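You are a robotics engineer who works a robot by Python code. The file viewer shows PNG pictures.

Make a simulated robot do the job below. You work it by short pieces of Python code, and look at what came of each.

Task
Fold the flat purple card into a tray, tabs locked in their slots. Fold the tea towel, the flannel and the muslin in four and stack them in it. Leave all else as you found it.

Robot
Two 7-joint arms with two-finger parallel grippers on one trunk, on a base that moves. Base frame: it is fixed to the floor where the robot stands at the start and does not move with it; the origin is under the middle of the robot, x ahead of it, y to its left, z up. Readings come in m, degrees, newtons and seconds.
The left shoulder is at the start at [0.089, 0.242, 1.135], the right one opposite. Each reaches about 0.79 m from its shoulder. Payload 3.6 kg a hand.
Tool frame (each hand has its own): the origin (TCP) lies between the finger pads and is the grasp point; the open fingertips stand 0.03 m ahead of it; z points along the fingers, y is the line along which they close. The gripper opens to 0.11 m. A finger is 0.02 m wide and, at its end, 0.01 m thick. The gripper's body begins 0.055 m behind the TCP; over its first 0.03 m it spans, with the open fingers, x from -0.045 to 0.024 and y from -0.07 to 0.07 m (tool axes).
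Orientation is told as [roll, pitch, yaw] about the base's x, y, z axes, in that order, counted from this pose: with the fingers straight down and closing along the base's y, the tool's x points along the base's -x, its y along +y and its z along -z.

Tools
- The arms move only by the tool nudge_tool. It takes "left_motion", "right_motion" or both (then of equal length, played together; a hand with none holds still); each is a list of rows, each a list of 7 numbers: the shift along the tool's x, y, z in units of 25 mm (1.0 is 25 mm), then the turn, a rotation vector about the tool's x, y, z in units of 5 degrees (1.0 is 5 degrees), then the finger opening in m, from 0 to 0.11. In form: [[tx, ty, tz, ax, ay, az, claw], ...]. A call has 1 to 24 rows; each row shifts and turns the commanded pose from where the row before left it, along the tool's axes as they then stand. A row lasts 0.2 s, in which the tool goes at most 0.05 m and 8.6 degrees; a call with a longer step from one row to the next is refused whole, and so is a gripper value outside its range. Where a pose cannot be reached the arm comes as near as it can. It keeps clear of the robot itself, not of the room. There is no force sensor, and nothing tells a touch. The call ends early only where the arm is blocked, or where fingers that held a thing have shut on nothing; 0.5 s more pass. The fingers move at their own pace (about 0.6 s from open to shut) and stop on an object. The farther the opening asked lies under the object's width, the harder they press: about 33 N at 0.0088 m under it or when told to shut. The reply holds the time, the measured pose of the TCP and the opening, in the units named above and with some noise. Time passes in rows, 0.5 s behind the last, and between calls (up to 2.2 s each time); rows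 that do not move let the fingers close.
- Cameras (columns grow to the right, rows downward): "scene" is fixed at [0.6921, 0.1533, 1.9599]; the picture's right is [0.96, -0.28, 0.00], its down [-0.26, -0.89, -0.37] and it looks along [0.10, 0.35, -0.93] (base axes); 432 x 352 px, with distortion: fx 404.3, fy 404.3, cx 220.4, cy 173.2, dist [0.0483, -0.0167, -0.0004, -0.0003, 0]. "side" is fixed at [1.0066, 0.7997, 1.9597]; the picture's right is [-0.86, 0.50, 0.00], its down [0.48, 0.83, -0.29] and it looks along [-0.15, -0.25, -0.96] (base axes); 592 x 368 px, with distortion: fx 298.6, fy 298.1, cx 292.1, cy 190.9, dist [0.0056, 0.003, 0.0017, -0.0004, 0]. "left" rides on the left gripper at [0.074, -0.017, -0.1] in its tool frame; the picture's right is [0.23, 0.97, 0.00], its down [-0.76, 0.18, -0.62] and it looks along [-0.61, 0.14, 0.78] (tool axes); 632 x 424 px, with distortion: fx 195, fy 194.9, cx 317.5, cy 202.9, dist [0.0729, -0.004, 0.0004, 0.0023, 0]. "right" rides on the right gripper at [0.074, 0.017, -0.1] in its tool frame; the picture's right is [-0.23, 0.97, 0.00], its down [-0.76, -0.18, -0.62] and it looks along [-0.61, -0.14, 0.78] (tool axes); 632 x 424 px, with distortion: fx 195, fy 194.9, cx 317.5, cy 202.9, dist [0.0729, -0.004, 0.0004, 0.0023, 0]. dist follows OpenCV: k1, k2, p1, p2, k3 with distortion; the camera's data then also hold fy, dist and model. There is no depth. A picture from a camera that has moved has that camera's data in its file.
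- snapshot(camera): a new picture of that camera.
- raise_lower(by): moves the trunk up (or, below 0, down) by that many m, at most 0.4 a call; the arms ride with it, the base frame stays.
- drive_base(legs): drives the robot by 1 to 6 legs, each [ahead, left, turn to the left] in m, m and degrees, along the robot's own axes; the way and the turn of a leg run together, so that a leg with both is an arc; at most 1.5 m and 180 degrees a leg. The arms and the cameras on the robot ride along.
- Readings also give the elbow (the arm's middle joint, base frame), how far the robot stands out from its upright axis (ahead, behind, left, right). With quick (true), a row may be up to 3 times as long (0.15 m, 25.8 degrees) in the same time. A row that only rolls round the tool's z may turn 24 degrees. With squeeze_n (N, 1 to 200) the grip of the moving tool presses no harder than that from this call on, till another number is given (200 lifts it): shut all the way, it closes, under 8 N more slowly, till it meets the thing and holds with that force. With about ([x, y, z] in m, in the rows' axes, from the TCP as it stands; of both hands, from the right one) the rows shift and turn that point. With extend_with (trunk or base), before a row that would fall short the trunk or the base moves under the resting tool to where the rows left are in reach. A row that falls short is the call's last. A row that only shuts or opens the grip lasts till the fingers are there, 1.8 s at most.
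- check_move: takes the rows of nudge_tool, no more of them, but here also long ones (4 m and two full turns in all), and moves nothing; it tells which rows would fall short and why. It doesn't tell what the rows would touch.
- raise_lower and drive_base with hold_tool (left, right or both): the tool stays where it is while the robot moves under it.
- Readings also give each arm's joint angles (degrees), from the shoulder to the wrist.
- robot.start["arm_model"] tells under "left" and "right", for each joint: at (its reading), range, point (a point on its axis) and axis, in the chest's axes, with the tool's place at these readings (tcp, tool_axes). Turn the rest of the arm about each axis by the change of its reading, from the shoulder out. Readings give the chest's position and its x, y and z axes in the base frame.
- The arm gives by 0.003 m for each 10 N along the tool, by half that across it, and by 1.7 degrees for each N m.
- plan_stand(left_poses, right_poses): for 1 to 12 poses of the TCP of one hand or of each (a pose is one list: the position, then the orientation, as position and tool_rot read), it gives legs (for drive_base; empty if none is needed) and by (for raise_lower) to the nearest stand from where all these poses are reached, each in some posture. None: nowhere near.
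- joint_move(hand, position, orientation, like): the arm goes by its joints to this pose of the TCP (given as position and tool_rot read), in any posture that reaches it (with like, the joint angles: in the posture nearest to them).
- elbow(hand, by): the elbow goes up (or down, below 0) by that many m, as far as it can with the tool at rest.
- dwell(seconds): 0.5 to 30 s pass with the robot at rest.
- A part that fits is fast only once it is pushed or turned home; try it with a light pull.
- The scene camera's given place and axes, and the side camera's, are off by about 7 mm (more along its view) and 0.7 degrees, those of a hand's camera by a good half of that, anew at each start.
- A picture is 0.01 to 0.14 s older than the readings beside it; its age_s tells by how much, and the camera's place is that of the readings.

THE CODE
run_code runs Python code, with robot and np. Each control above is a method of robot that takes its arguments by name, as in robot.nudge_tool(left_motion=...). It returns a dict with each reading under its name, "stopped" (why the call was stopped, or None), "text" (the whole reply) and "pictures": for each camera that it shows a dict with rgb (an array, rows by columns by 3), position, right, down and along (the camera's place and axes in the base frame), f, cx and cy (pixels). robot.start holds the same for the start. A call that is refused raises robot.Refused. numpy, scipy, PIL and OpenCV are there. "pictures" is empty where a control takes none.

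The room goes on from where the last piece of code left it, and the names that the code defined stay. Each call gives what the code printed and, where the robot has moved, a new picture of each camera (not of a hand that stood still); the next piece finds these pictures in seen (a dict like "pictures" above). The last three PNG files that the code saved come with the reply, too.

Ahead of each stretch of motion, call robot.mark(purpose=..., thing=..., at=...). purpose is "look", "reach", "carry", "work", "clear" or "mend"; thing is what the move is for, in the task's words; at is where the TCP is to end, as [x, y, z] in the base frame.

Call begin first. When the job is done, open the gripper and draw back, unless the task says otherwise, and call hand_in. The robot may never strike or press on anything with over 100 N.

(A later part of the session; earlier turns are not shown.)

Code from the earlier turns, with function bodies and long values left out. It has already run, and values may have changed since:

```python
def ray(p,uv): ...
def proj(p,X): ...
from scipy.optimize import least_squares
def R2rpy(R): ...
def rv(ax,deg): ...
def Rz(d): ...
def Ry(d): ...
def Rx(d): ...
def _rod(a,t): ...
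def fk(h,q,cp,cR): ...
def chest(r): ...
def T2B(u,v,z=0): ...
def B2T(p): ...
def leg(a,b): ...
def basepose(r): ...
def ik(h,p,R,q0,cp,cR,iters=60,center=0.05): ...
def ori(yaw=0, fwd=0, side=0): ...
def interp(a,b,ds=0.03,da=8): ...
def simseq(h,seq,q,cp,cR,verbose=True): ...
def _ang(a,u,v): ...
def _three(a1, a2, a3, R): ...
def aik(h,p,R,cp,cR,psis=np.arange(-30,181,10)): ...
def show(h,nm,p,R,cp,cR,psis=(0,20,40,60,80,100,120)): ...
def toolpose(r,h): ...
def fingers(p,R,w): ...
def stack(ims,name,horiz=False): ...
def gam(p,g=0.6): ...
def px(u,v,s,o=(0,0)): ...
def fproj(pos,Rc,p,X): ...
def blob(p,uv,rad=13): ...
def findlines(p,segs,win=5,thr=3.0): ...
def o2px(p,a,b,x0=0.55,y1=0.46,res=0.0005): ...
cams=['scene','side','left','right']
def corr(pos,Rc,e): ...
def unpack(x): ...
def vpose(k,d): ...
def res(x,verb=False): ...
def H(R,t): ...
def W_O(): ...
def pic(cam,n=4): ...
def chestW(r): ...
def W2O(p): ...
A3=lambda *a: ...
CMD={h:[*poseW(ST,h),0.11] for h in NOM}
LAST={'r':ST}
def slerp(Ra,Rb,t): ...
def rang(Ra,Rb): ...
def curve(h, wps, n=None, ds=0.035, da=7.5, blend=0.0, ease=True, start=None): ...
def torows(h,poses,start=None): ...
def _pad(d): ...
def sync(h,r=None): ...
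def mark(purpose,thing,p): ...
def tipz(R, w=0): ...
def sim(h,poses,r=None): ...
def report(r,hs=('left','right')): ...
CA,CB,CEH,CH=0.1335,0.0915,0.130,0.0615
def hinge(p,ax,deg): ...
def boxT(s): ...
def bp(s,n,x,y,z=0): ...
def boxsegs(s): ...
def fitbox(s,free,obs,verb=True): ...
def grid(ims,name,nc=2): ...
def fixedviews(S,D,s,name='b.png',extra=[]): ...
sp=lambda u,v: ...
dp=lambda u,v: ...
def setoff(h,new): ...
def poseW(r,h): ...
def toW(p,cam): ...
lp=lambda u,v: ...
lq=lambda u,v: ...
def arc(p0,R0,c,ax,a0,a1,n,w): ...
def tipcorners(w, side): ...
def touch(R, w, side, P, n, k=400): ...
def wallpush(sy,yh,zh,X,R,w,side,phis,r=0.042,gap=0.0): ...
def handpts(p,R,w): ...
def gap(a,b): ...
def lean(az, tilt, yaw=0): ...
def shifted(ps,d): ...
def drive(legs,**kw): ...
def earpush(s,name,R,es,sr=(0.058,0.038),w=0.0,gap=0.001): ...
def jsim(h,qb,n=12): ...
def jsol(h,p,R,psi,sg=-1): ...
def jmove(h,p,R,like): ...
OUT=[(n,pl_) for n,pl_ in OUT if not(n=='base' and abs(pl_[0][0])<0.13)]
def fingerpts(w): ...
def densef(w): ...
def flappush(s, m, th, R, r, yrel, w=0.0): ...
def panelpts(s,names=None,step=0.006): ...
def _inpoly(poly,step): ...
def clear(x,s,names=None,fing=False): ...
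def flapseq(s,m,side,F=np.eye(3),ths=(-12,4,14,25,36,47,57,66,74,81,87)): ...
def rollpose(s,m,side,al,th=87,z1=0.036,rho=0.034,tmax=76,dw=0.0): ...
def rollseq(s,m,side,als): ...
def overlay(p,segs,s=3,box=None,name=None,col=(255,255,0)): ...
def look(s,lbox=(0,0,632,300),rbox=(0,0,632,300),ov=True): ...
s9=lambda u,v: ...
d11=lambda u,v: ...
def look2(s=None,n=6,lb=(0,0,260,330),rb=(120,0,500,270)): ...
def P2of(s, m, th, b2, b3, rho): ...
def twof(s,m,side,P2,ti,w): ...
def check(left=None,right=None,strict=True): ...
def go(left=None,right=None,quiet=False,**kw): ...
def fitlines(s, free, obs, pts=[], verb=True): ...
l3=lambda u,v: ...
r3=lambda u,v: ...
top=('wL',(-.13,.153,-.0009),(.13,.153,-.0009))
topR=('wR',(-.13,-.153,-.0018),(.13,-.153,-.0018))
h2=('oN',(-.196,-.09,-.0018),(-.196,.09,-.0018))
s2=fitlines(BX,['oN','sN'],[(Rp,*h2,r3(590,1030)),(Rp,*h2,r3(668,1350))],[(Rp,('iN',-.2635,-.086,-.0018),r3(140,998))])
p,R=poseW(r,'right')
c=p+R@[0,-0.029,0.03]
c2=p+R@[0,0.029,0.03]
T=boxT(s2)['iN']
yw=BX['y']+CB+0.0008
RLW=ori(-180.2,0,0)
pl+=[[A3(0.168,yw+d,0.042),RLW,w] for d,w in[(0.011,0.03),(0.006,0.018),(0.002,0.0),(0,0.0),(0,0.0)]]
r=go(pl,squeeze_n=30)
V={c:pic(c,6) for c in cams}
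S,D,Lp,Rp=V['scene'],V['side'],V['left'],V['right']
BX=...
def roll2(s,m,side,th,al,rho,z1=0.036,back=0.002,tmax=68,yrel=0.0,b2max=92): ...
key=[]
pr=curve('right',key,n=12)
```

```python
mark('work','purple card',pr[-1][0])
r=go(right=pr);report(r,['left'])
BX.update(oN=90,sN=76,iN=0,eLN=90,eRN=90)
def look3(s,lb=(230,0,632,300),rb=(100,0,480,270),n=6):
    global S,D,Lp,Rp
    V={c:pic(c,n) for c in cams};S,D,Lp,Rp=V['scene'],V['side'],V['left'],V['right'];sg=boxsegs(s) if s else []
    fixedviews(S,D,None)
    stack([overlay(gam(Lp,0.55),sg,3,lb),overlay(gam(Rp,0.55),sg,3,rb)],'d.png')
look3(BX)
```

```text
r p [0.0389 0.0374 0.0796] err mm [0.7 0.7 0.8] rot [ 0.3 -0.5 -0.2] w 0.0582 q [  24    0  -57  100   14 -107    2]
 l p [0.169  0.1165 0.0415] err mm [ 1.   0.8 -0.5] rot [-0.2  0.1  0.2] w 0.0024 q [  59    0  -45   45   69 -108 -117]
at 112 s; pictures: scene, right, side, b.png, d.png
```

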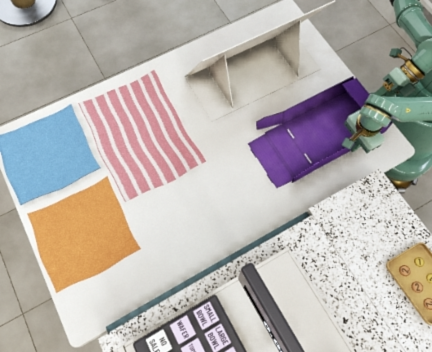

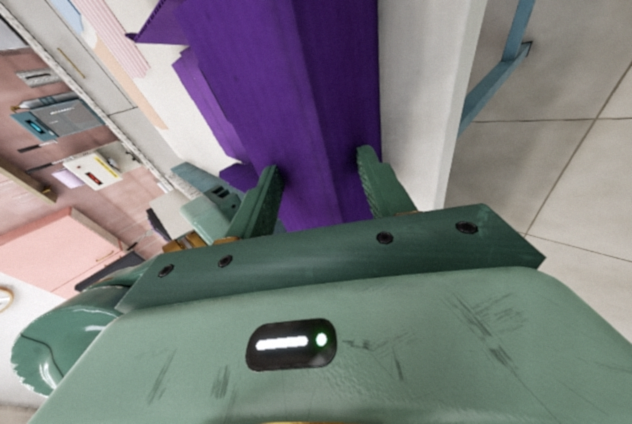

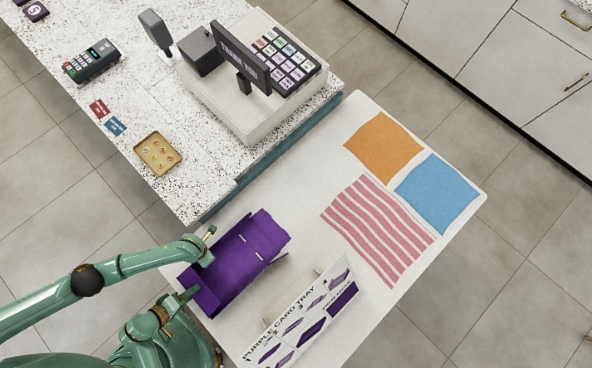

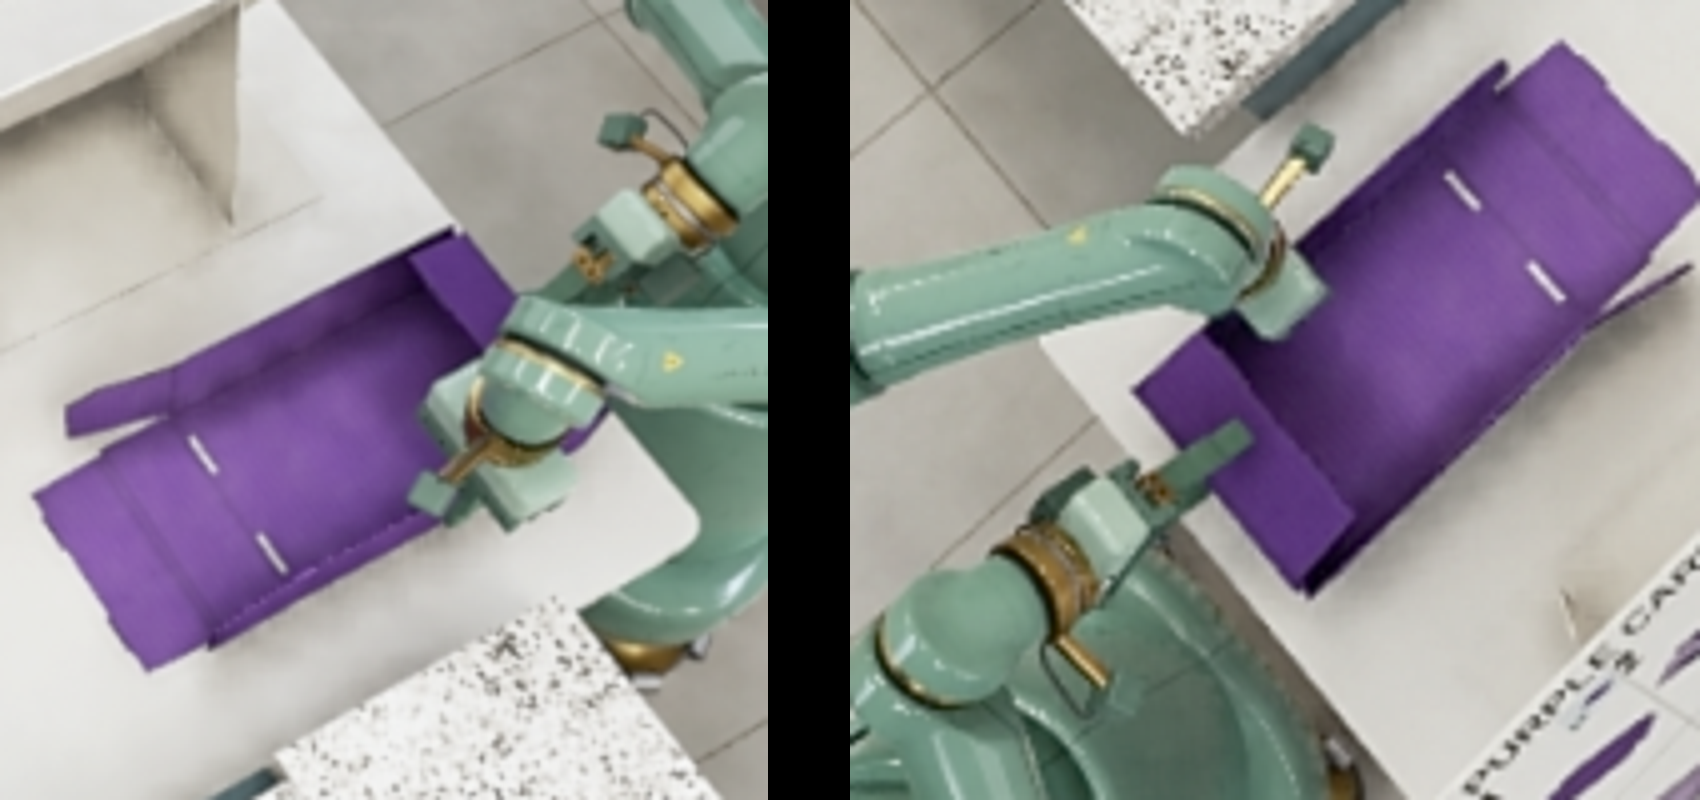

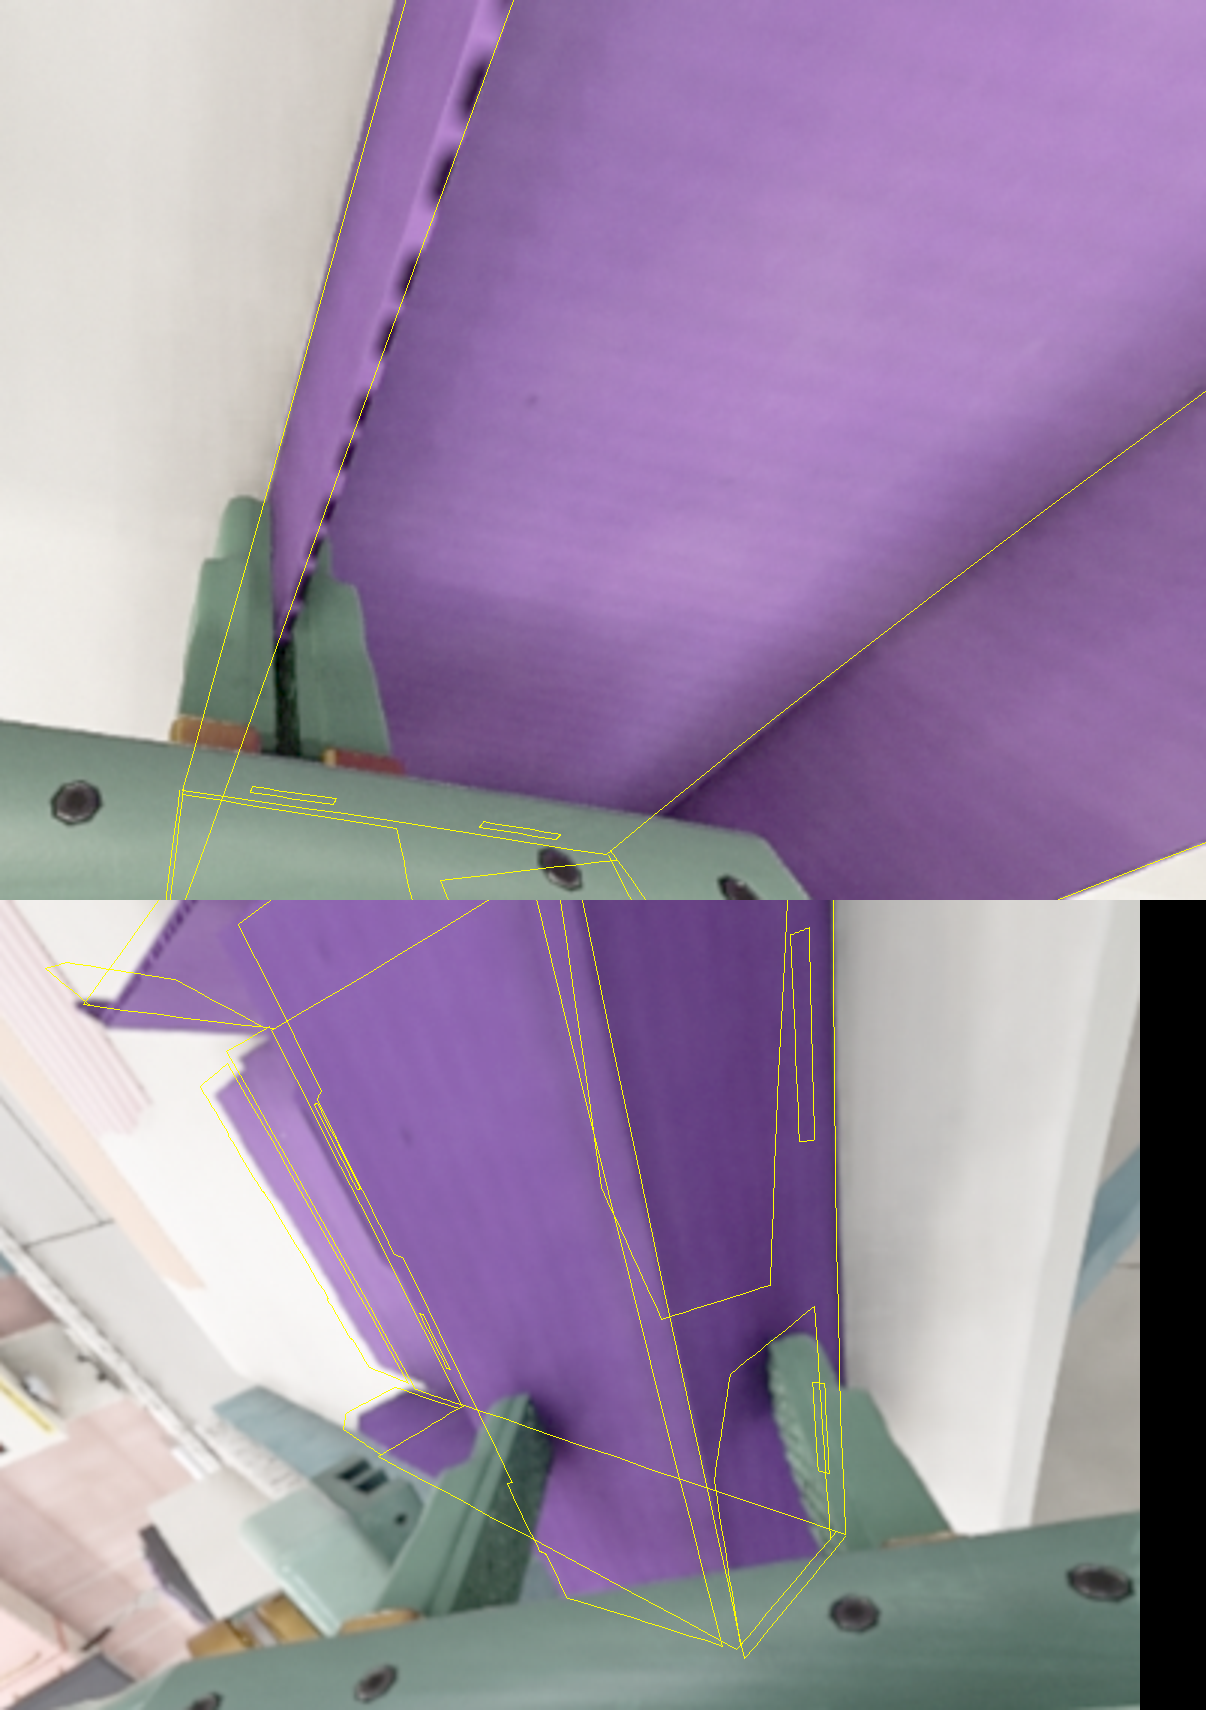

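```python
import inspect
look3(BX)
```

```text
at 112 s; pictures: b.png, d.png
```

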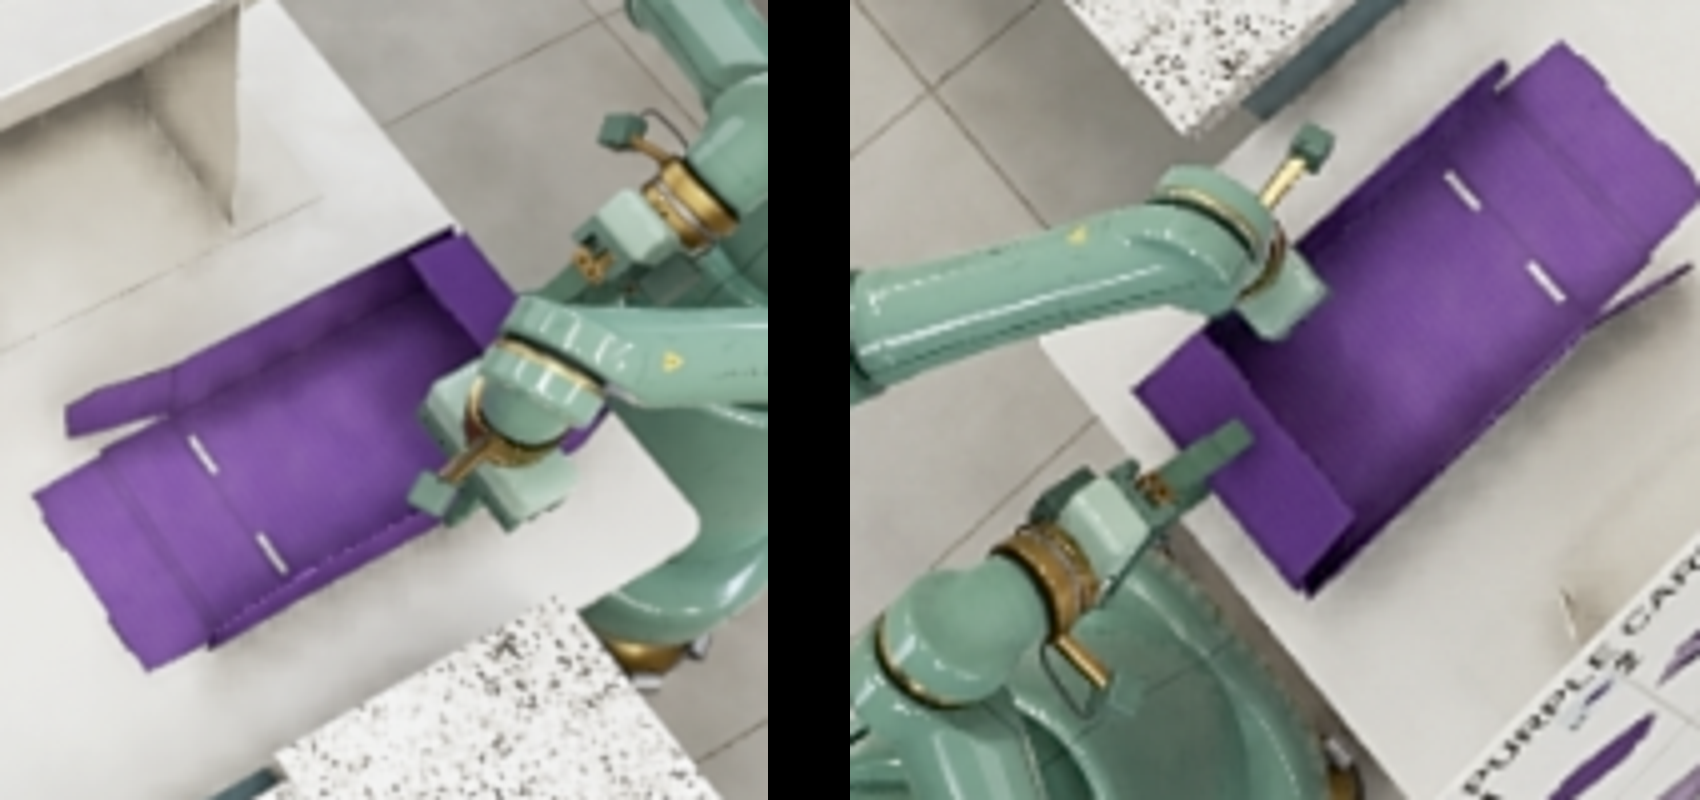

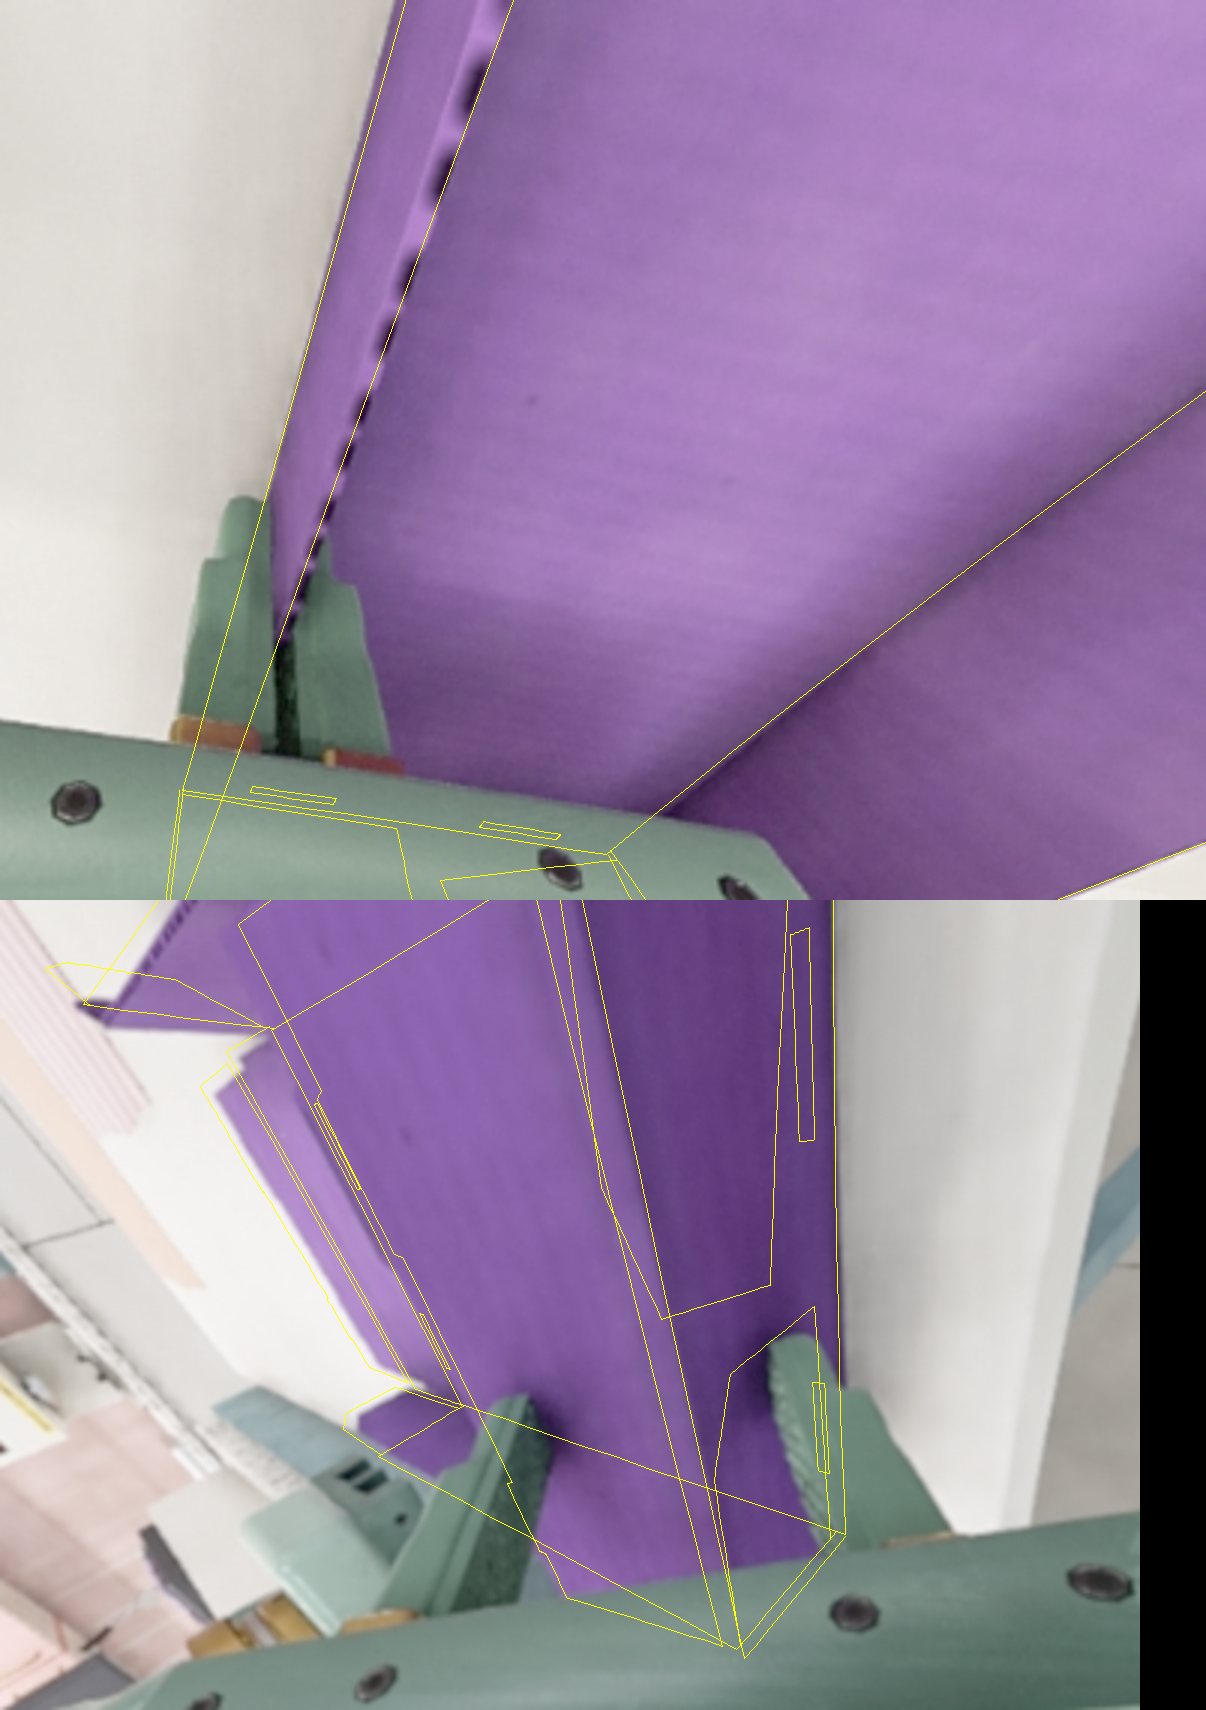

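```python
BX['wR']=85
seq=[]
for al in (76,84,92,100,108,116,124,132,140,148,156,164,170,175,180):
    z1=np.interp(al,[76,110,140,180],[0.036,0.036,0.032,0.027]);back=np.interp(al,[76,120,180],[0.002,0.001,0.0])
    x,ti=roll2(BX,'N',1,89.5,al,0.042,z1=z1,back=back,yrel=0.008)
    seq.append(x)
    lo=x[0]+x[1][:,2]*0.03
    print(al,round(ti,1),x[0].round(4),'w %.4f'%x[2],'tip mid',lo.round(4),'gap %.3f'%gap(x,CMD['left']))
sim('right',seq)
print(LAST['r']['text'])
```

```text
76 41.5 [0.0382 0.0368 0.0788] w 0.0585 tip mid [0.0581 0.0365 0.0564] gap 0.060
84 36.4 [0.0411 0.0367 0.0777] w 0.0558 tip mid [0.0589 0.0365 0.0535] gap 0.060
92 31.0 [0.0437 0.0367 0.0763] w 0.0528 tip mid [0.0592 0.0365 0.0506] gap 0.062
100 26.5 [0.0458 0.0367 0.075 ] w 0.0501 tip mid [0.0592 0.0365 0.0481] gap 0.061
108 21.8 [0.0477 0.0367 0.0736] w 0.0471 tip mid [0.0588 0.0365 0.0457] gap 0.055
116 18.1 [0.0489 0.0366 0.0715] w 0.0442 tip mid [0.0582 0.0365 0.043 ] gap 0.051
124 14.7 [0.0495 0.0366 0.0693] w 0.0410 tip mid [0.0571 0.0365 0.0403] gap 0.049
132 11.4 [0.0499 0.0366 0.0672] w 0.0375 tip mid [0.0558 0.0366 0.0378] gap 0.048
140 8.4 [0.0499 0.0366 0.0651] w 0.0337 tip mid [0.0542 0.0366 0.0354] gap 0.045
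148 5.4 [0.0496 0.0366 0.0632] w 0.0295 tip mid [0.0524 0.0366 0.0334] gap 0.041
156 2.8 [0.0489 0.0366 0.0616] w 0.0251 tip mid [0.0504 0.0366 0.0316] gap 0.039
164 0.8 [0.0478 0.0367 0.0601] w 0.0204 tip mid [0.0482 0.0366 0.0301] gap 0.039
170 -0.0 [0.0465 0.0367 0.0592] w 0.0168 tip mid [0.0465 0.0367 0.0292] gap 0.040
175 0.2 [0.045  0.0367 0.0586] w 0.0137 tip mid [0.0451 0.0367 0.0286] gap 0.041
180 1.9 [0.0426 0.0367 0.0581] w 0.0106 tip mid [0.0436 0.0367 0.0282] gap 0.043
right [(-10, 140), (-10, 140), (-10, 140), (0, 140), (0, 140), (0, 140), (0, 140), (0, 140), (0, 140), (0, 140), (0, 140), (0, 140), (0, 140), (0, 140), (0, 140)]
time_s: 111.7
left_position: [1.2139, 0.547, 0.8475]
left_tool_rot: [0.2, -0.1, 11.5]
left_gripper_width: 0.0024
left_joint angles: [59.4, -0.4, -44.8, 44.9, 68.9, -107.9, -117.4]
left_elbow: [1.4941, 0.48, 1.0672]
right_position: [1.3289, 0.6495, 0.8736]
right_tool_rot: [-42.0, -0.3, -79.4]
right_gripper_width: 0.0582
right_joint angles: [24.3, 0.5, -56.8, 100.5, 13.8, -107.2, 2.3]
right_elbow: [1.5359, 0.9419, 0.9451]
right joints allow a turn about the tool's z of: [40.0, -250.0]
trunk travel left (down, up): [-0.352, 0.412]
robot x, y, heading: [1.7527, 0.7691, -166.4]
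stands out: [0.68, 0.29, 0.31, 0.31]
chest position: [1.717, 0.7597, 1.2383]
chest axes: [[-0.9663, -0.235, -0.1052], [0.2363, -0.9717, 0.0], [-0.1023, -0.0249, 0.9944]]
at 112 s; pictures: none, as the robot has not moved
```

```python
mark('work','purple card: near inner wall',seq[7][0])
check(right=seq[1:8])
go(right=seq[1:8]);print(LAST['r']['text'][:200]);report(LAST['r'])
BX.update(sN=92,iN=40);look3(BX)
```

```text
check 7 every row is in reach
 r p [0.051  0.0379 0.069 ] err mm [1.2 1.3 1.8] rot [ 0.3  0.1 -0.1] w 0.0384 q [  30  -11  -37   86   45 -130   -2]
time_s: 113.5
left_position: [1.2141, 0.5469, 0.8474]
left_tool_rot: [0.2, -0.2, 11.6]
left_gripper_width: 0.0024
left_joint angles: [59.5, -0.5, -44.7, 44.6, 69.0, -108.0, -117.5]
left_elbow: [1.494,
 l p [0.1688 0.1166 0.0414] err mm [ 0.8  1.  -0.6] rot [-0.2  0.2  0.3] w 0.0024 q [  60    0  -45   45   69 -108 -118]
 r p [0.051  0.0379 0.069 ] err mm [1.2 1.3 1.8] rot [ 0.3  0.1 -0.1] w 0.0384 q [  30  -11  -37   86   45 -130   -2]
at 114 s; pictures: scene, right, side, b.png, d.png
```

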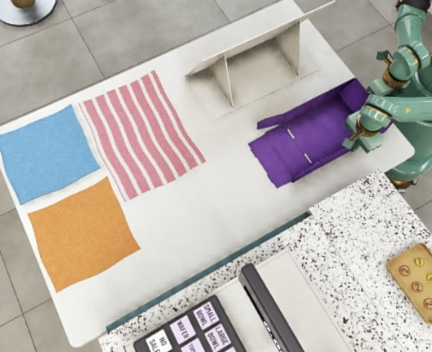

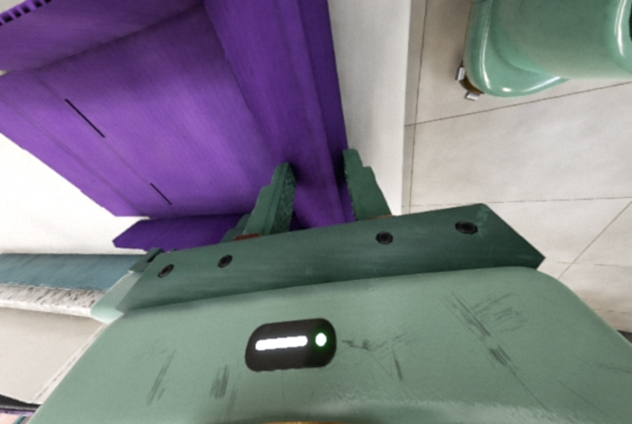

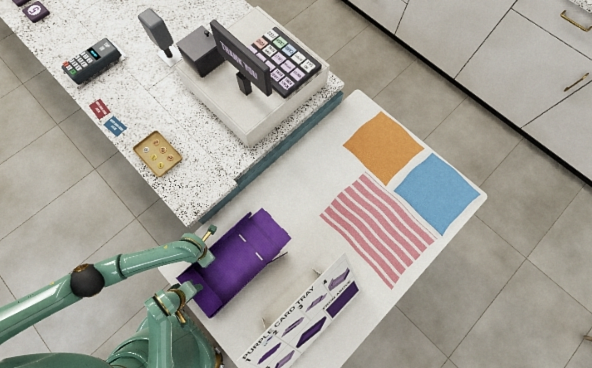

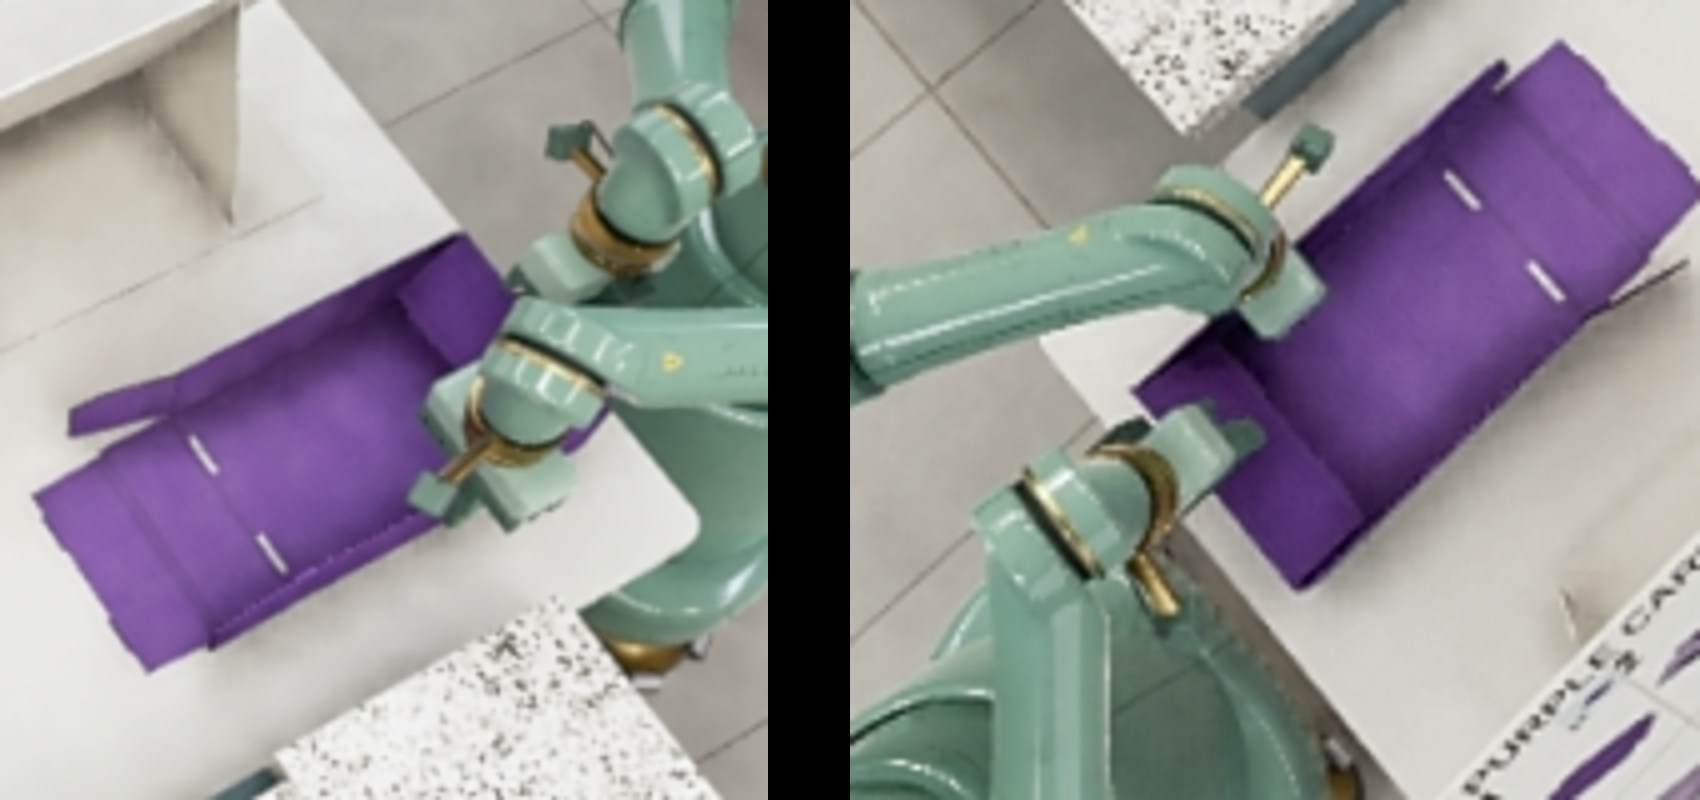

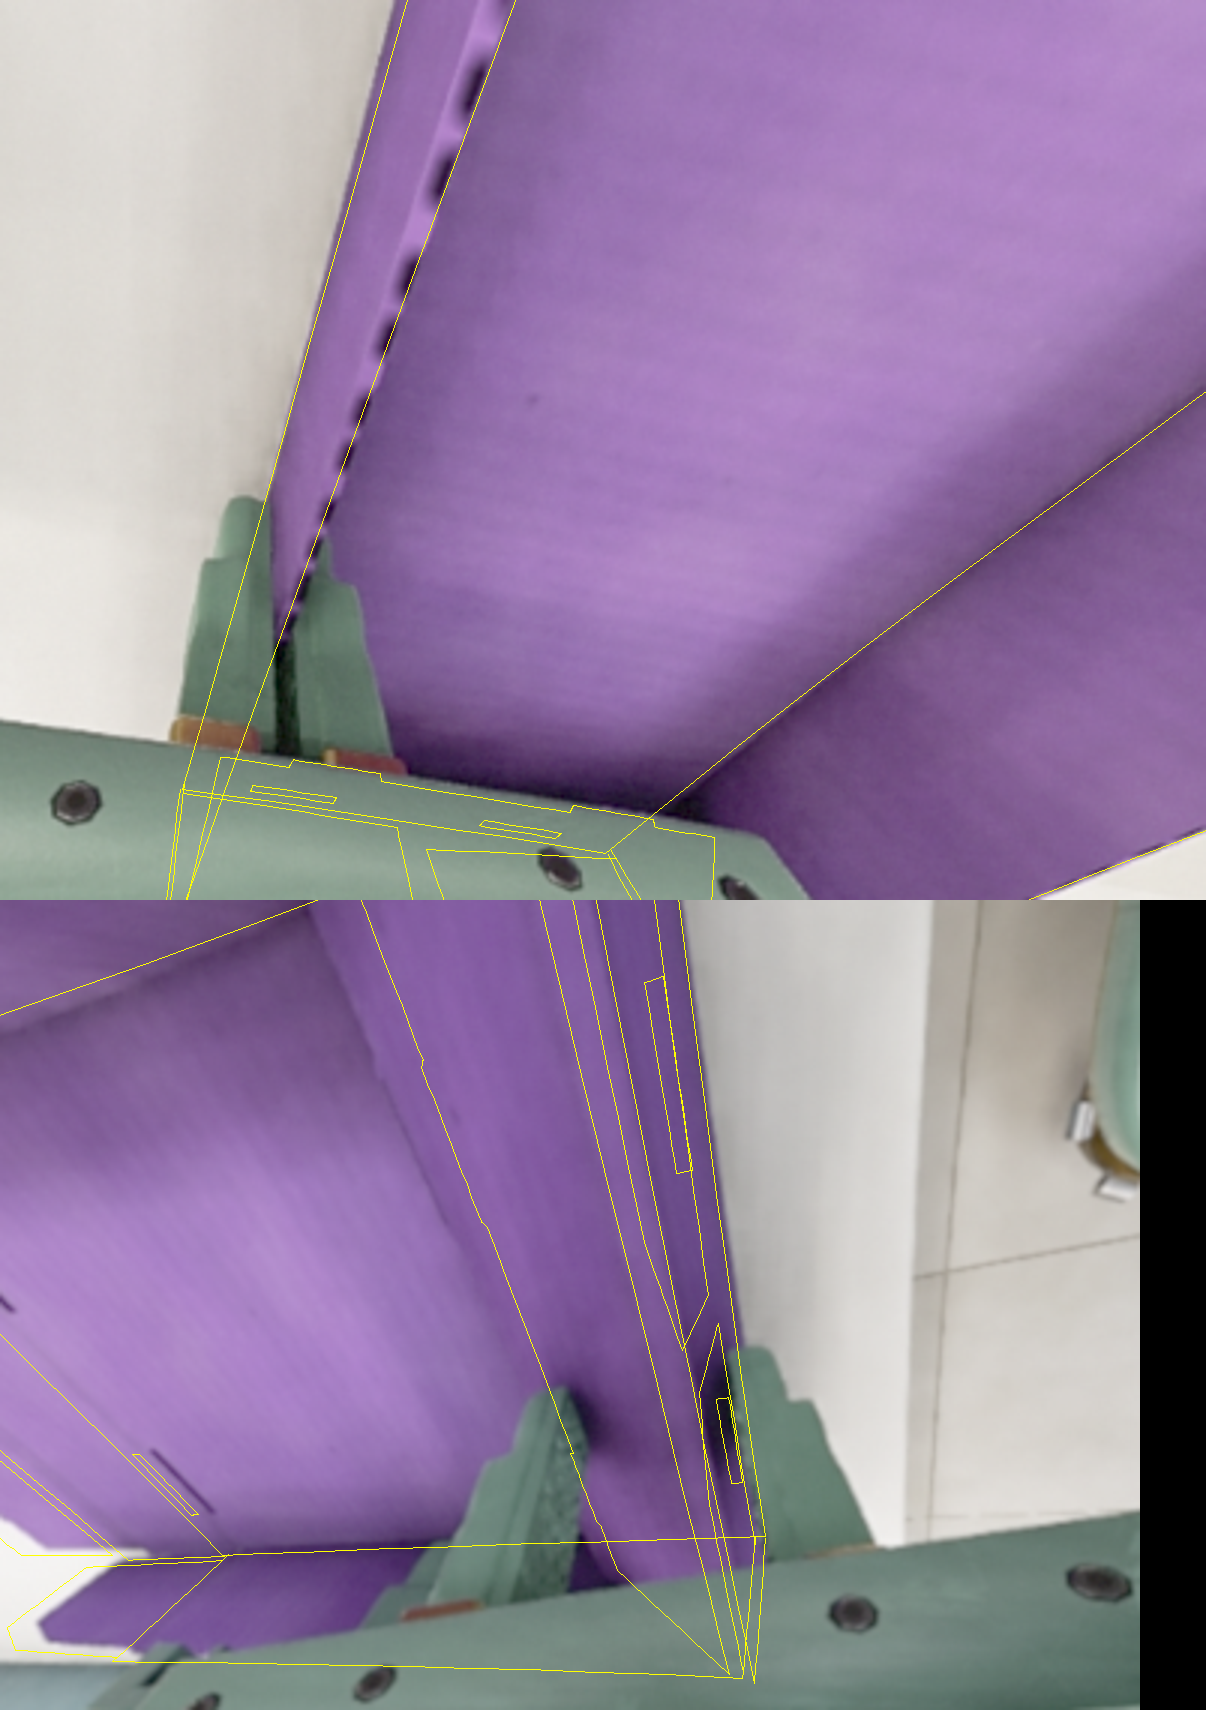

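```python
BX.update(wR=89,iN=32)
overlay(gam(Rp,0.6),boxsegs(BX)+fingers(*poseW(LAST['r'],'right'),0.0384),4,(0,0,440,270),'c.png')
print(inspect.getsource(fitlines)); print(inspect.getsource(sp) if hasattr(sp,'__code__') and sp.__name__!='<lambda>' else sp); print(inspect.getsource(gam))
```

```text
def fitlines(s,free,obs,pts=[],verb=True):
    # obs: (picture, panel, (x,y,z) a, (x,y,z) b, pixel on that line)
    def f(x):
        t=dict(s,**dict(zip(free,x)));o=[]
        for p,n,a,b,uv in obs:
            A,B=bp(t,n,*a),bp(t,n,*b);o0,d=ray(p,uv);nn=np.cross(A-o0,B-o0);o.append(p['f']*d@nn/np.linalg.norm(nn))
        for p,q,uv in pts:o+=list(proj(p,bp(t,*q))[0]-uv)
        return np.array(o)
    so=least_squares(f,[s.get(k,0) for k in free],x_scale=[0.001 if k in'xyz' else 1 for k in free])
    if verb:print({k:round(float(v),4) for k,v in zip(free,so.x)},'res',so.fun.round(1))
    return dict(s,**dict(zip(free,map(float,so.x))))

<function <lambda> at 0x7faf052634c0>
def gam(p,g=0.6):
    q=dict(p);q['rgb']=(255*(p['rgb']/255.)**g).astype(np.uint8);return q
at 114 s; pictures: c.png
```

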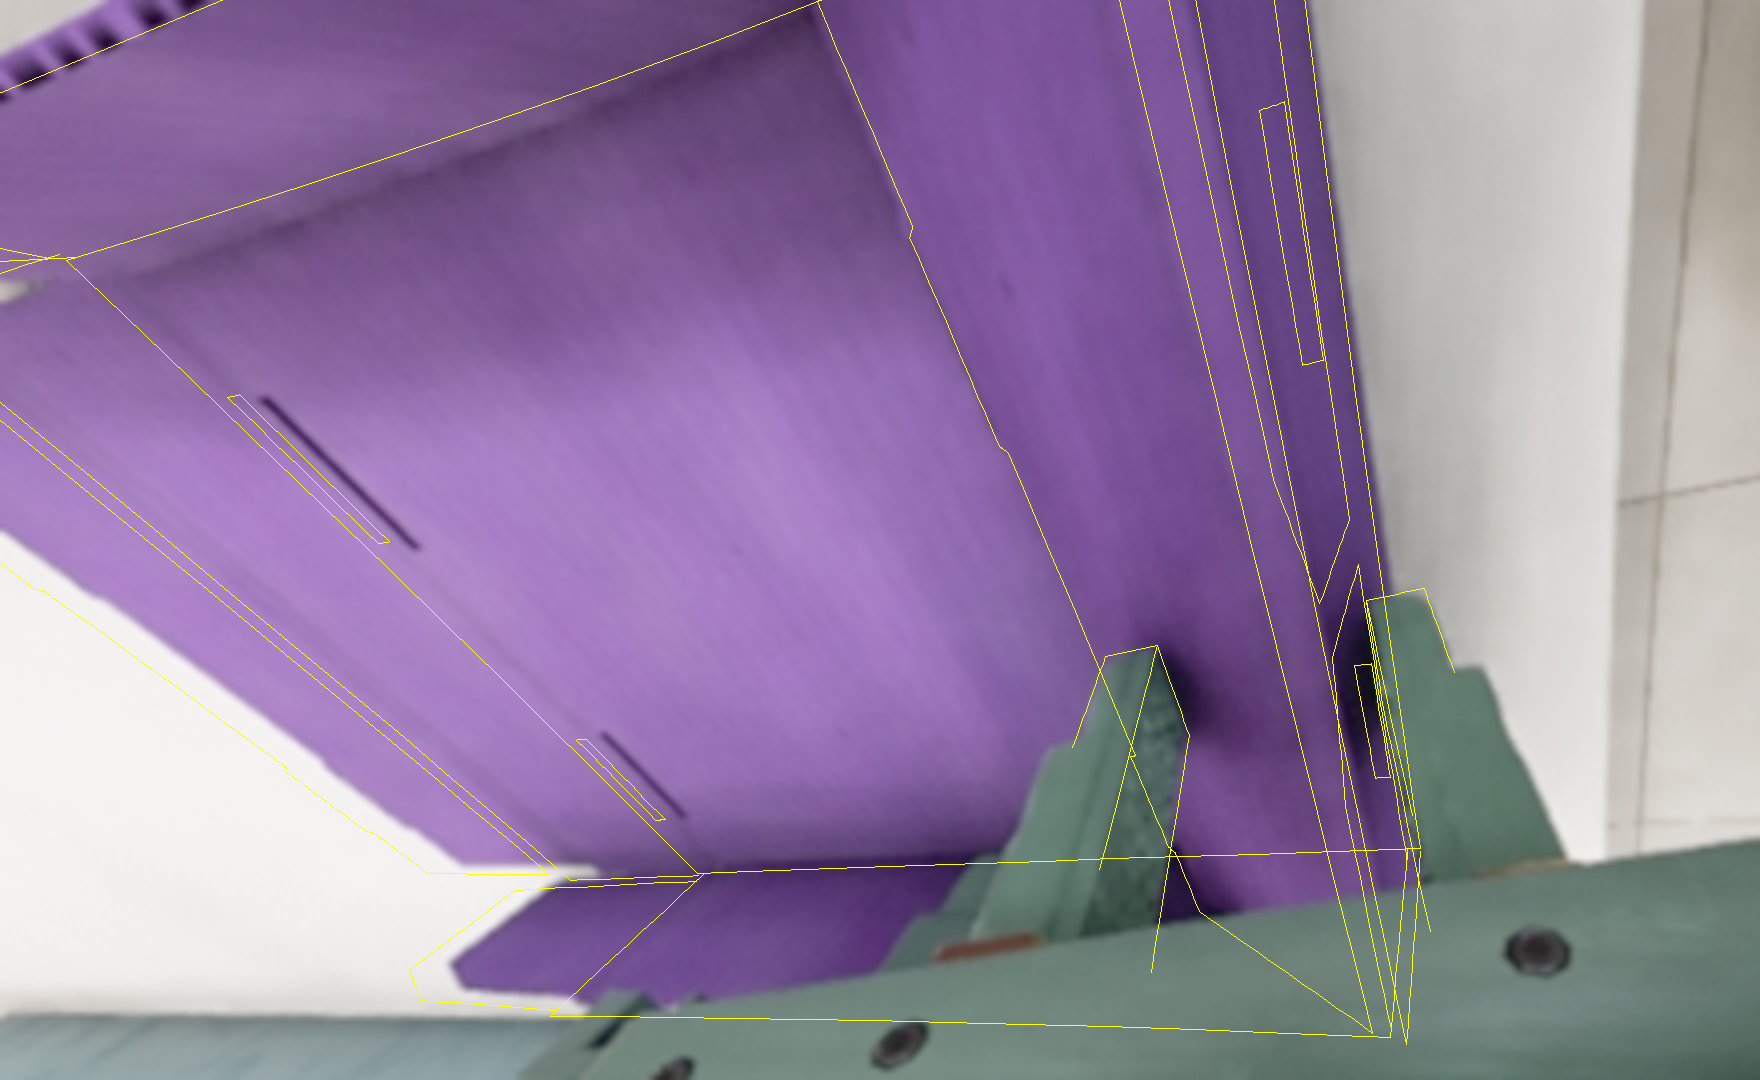

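```python
for n,pl in OUT: print(n,np.round(pl,4).tolist())
q=lambda u,v:A3(u+.5,v+.5)/4-.5
pts=[(Rp,('base',0.128,-0.0665,-0.0009),q(265,400)),(Rp,('base',0.128,-0.0305,-0.0009),q(418,548)),(Rp,('base',0.128,0.0305,-0.0009),q(603,735)),(Rp,('base',0.128,0.0665,-0.0009),q(686,817))]
```

```text
base [[0.1335, 0.0915], [0.1335, -0.0915], [-0.1335, -0.0915], [-0.1335, 0.0915], [0.1335, 0.0915]]
wL [[0.13, 0.0915], [0.13, 0.153], [-0.13, 0.153], [-0.13, 0.0915]]
eLN [[-0.13, 0.0955], [-0.2165, 0.097], [-0.2165, 0.135], [-0.193, 0.1475], [-0.13, 0.151]]
eLF [[0.13, 0.0955], [0.2165, 0.097], [0.2165, 0.135], [0.193, 0.1475], [0.13, 0.151]]
wR [[0.13, -0.0915], [0.13, -0.153], [-0.13, -0.153], [-0.13, -0.0915]]
eRN [[-0.13, -0.0955], [-0.2165, -0.097], [-0.2165, -0.135], [-0.193, -0.1475], [-0.13, -0.151]]
eRF [[0.13, -0.0955], [0.2165, -0.097], [0.2165, -0.135], [0.193, -0.1475], [0.13, -0.151]]
oN [[-0.1335, 0.0925], [-0.196, 0.0925], [-0.196, -0.0925], [-0.1335, -0.0925]]
iN [[-0.203, 0.089], [-0.2635, 0.086], [-0.2635, 0.064], [-0.266, 0.063], [-0.266, 0.034], [-0.2635, 0.033], [-0.2635, -0.033], [-0.266, -0.034], [-0.266, -0.063], [-0.2635, -0.064], [-0.2635, -0.086], [-0.203, -0.089], [-0.203, 0.089]]
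oF [[0.1335, 0.0925], [0.196, 0.0925], [0.196, -0.0925], [0.1335, -0.0925]]
iF [[0.203, 0.089], [0.2635, 0.086], [0.2635, 0.064], [0.266, 0.063], [0.266, 0.034], [0.2635, 0.033], [0.2635, -0.033], [0.266, -0.034], [0.266, -0.063], [0.2635, -0.064], [0.2635, -0.086], [0.203, -0.089], [0.203, 0.089]]
base [[0.1245, 0.0315], [0.1285, 0.0315], [0.1285, 0.0655], [0.1245, 0.0655], [0.1245, 0.0315]]
base [[0.1245, -0.0315], [0.1285, -0.0315], [0.1285, -0.0655], [0.1245, -0.0655], [0.1245, -0.0315]]
base [[-0.1245, 0.0315], [-0.1285, 0.0315], [-0.1285, 0.0655], [-0.1245, 0.0655], [-0.1245, 0.0315]]
base [[-0.1245, -0.0315], [-0.1285, -0.0315], [-0.1285, -0.0655], [-0.1245, -0.0655], [-0.1245, -0.0315]]
at 114 s; pictures: none, as the robot has not moved
```

```python
pts=[(Rp,('base',0.1285,-0.0655,-0.0009),q(265,400)),(Rp,('base',0.1285,-0.0315,-0.0009),q(418,548)),(Rp,('base',0.1285,0.0315,-0.0009),q(603,735)),(Rp,('base',0.1285,0.0655,-0.0009),q(686,817)),(Rp,('iF',0.2635,0.086,0),q(462,862))]
ln=[(Rp,'base',(0,-0.0905,0),(0.1,-0.0905,0),q(480,150)),(Rp,'base',(0,-0.0905,0),(0.1,-0.0905,0),q(750,42)),(Rp,'base',(0,0.0905,0),(0.1,0.0905,0),q(850,862)),(Rp,'iF',(0.2635,0,0),(0.2635,0.02,0),q(200,672))]
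t=fitlines(BX,['x','y','z','yaw'],ln,pts)
t2=fitlines(BX,['x','y','z'],ln,pts)
overlay(gam(Rp,0.6),boxsegs(t2)+fingers(*poseW(LAST['r'],'right'),0.0384),4,(0,0,440,270),'c.png')
```

```text
{'x': 0.1707, 'y': 0.0271, 'z': -0.0035, 'yaw': 0.2214} res [-0.2 -0.1 -0.5 -0.6  1.7  0.2 -0.8 -1.3  0.6  0.  -1.  -0.7 -0.9  2.8]
{'x': 0.1668, 'y': 0.0285, 'z': -0.0016} res [ 0.3  1.4  0.4 -0.8  1.9 -1.1 -0.5 -1.8  0.8  0.2 -0.9 -0.3 -2.7  2.3]
at 114 s; pictures: c.png
```

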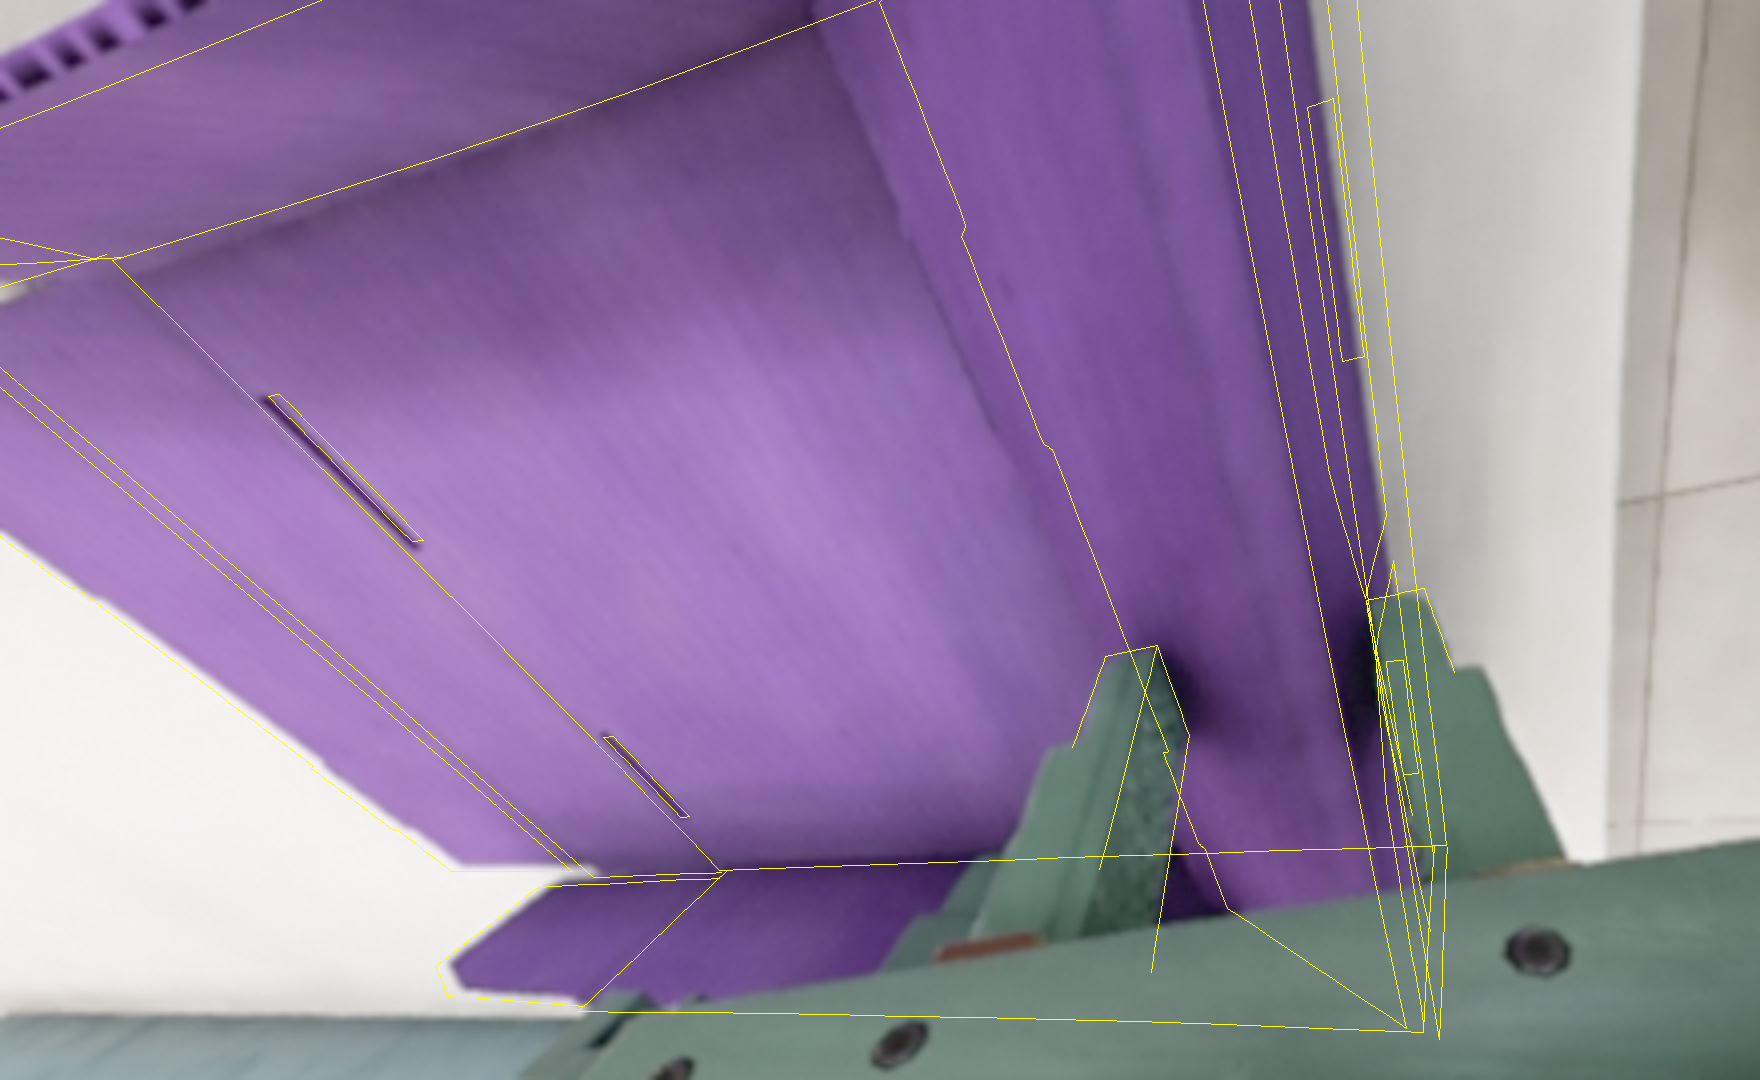

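```python
ln2=ln+[(Rp,'base',(-CA-0.0009,0,-0.0018),(-CA-0.0009,0.02,-0.0018),q(1308,0)),(Rp,'base',(-CA-0.0009,0,-0.0018),(-CA-0.0009,0.02,-0.0018),q(1386,560)),
 (Rp,'iN',(-0.2635,0,-0.0018),(-0.2635,0.02,-0.0018),q(845,80)),(Rp,'iN',(-0.2635,0,-0.0018),(-0.2635,0.02,-0.0018),q(1060,560)),
 (Rp,'oN',(-0.196,0,-0.0018),(-0.196,0.02,-0.0018),q(1188,0)),(Rp,'oN',(-0.196,0,-0.0018),(-0.196,0.02,-0.0018),q(1330,680)),
 (Rp,'wR',(0,-0.153,0),(0.02,-0.153,0),q(100,62))]
t=fitlines(BX,['x','y','z','yaw','oN','iN','wR'],ln2,pts)
t=fitlines(BX,['x','y','z','yaw','pitch','oN','iN','wR'],ln2,pts)
overlay(gam(Rp,0.6),boxsegs(t)+fingers(*poseW(LAST['r'],'right'),0.0384),4,(0,0,440,270),'c.png')
```

```text
{'x': 0.1739, 'y': 0.0271, 'z': -0.0052, 'yaw': 0.4067, 'oN': 92.5982, 'iN': 31.2359, 'wR': 87.6877} res [ 0.1  0.1 -1.1 -0.5  0.1  0.6  0.4 -0.4 -0.5  0.6 -0.   1.8  0.9 -1.1
 -1.1  0.1 -0.3 -1.5 -1.1 -0.7  2.5]
{'x': 0.1729, 'y': 0.0278, 'z': -0.0008, 'yaw': 0.0772, 'pitch': 1.4922, 'oN': 90.2839, 'iN': 34.5412, 'wR': 88.4765} res [-0.  -0.1  0.1  0.7  0.3  0.3  0.6 -0.6 -0.2  0.3 -0.   1.4  0.8 -1.3
 -1.  -0.2  0.1 -1.8 -0.7  0.6  1. ]
at 114 s; pictures: c.png
```

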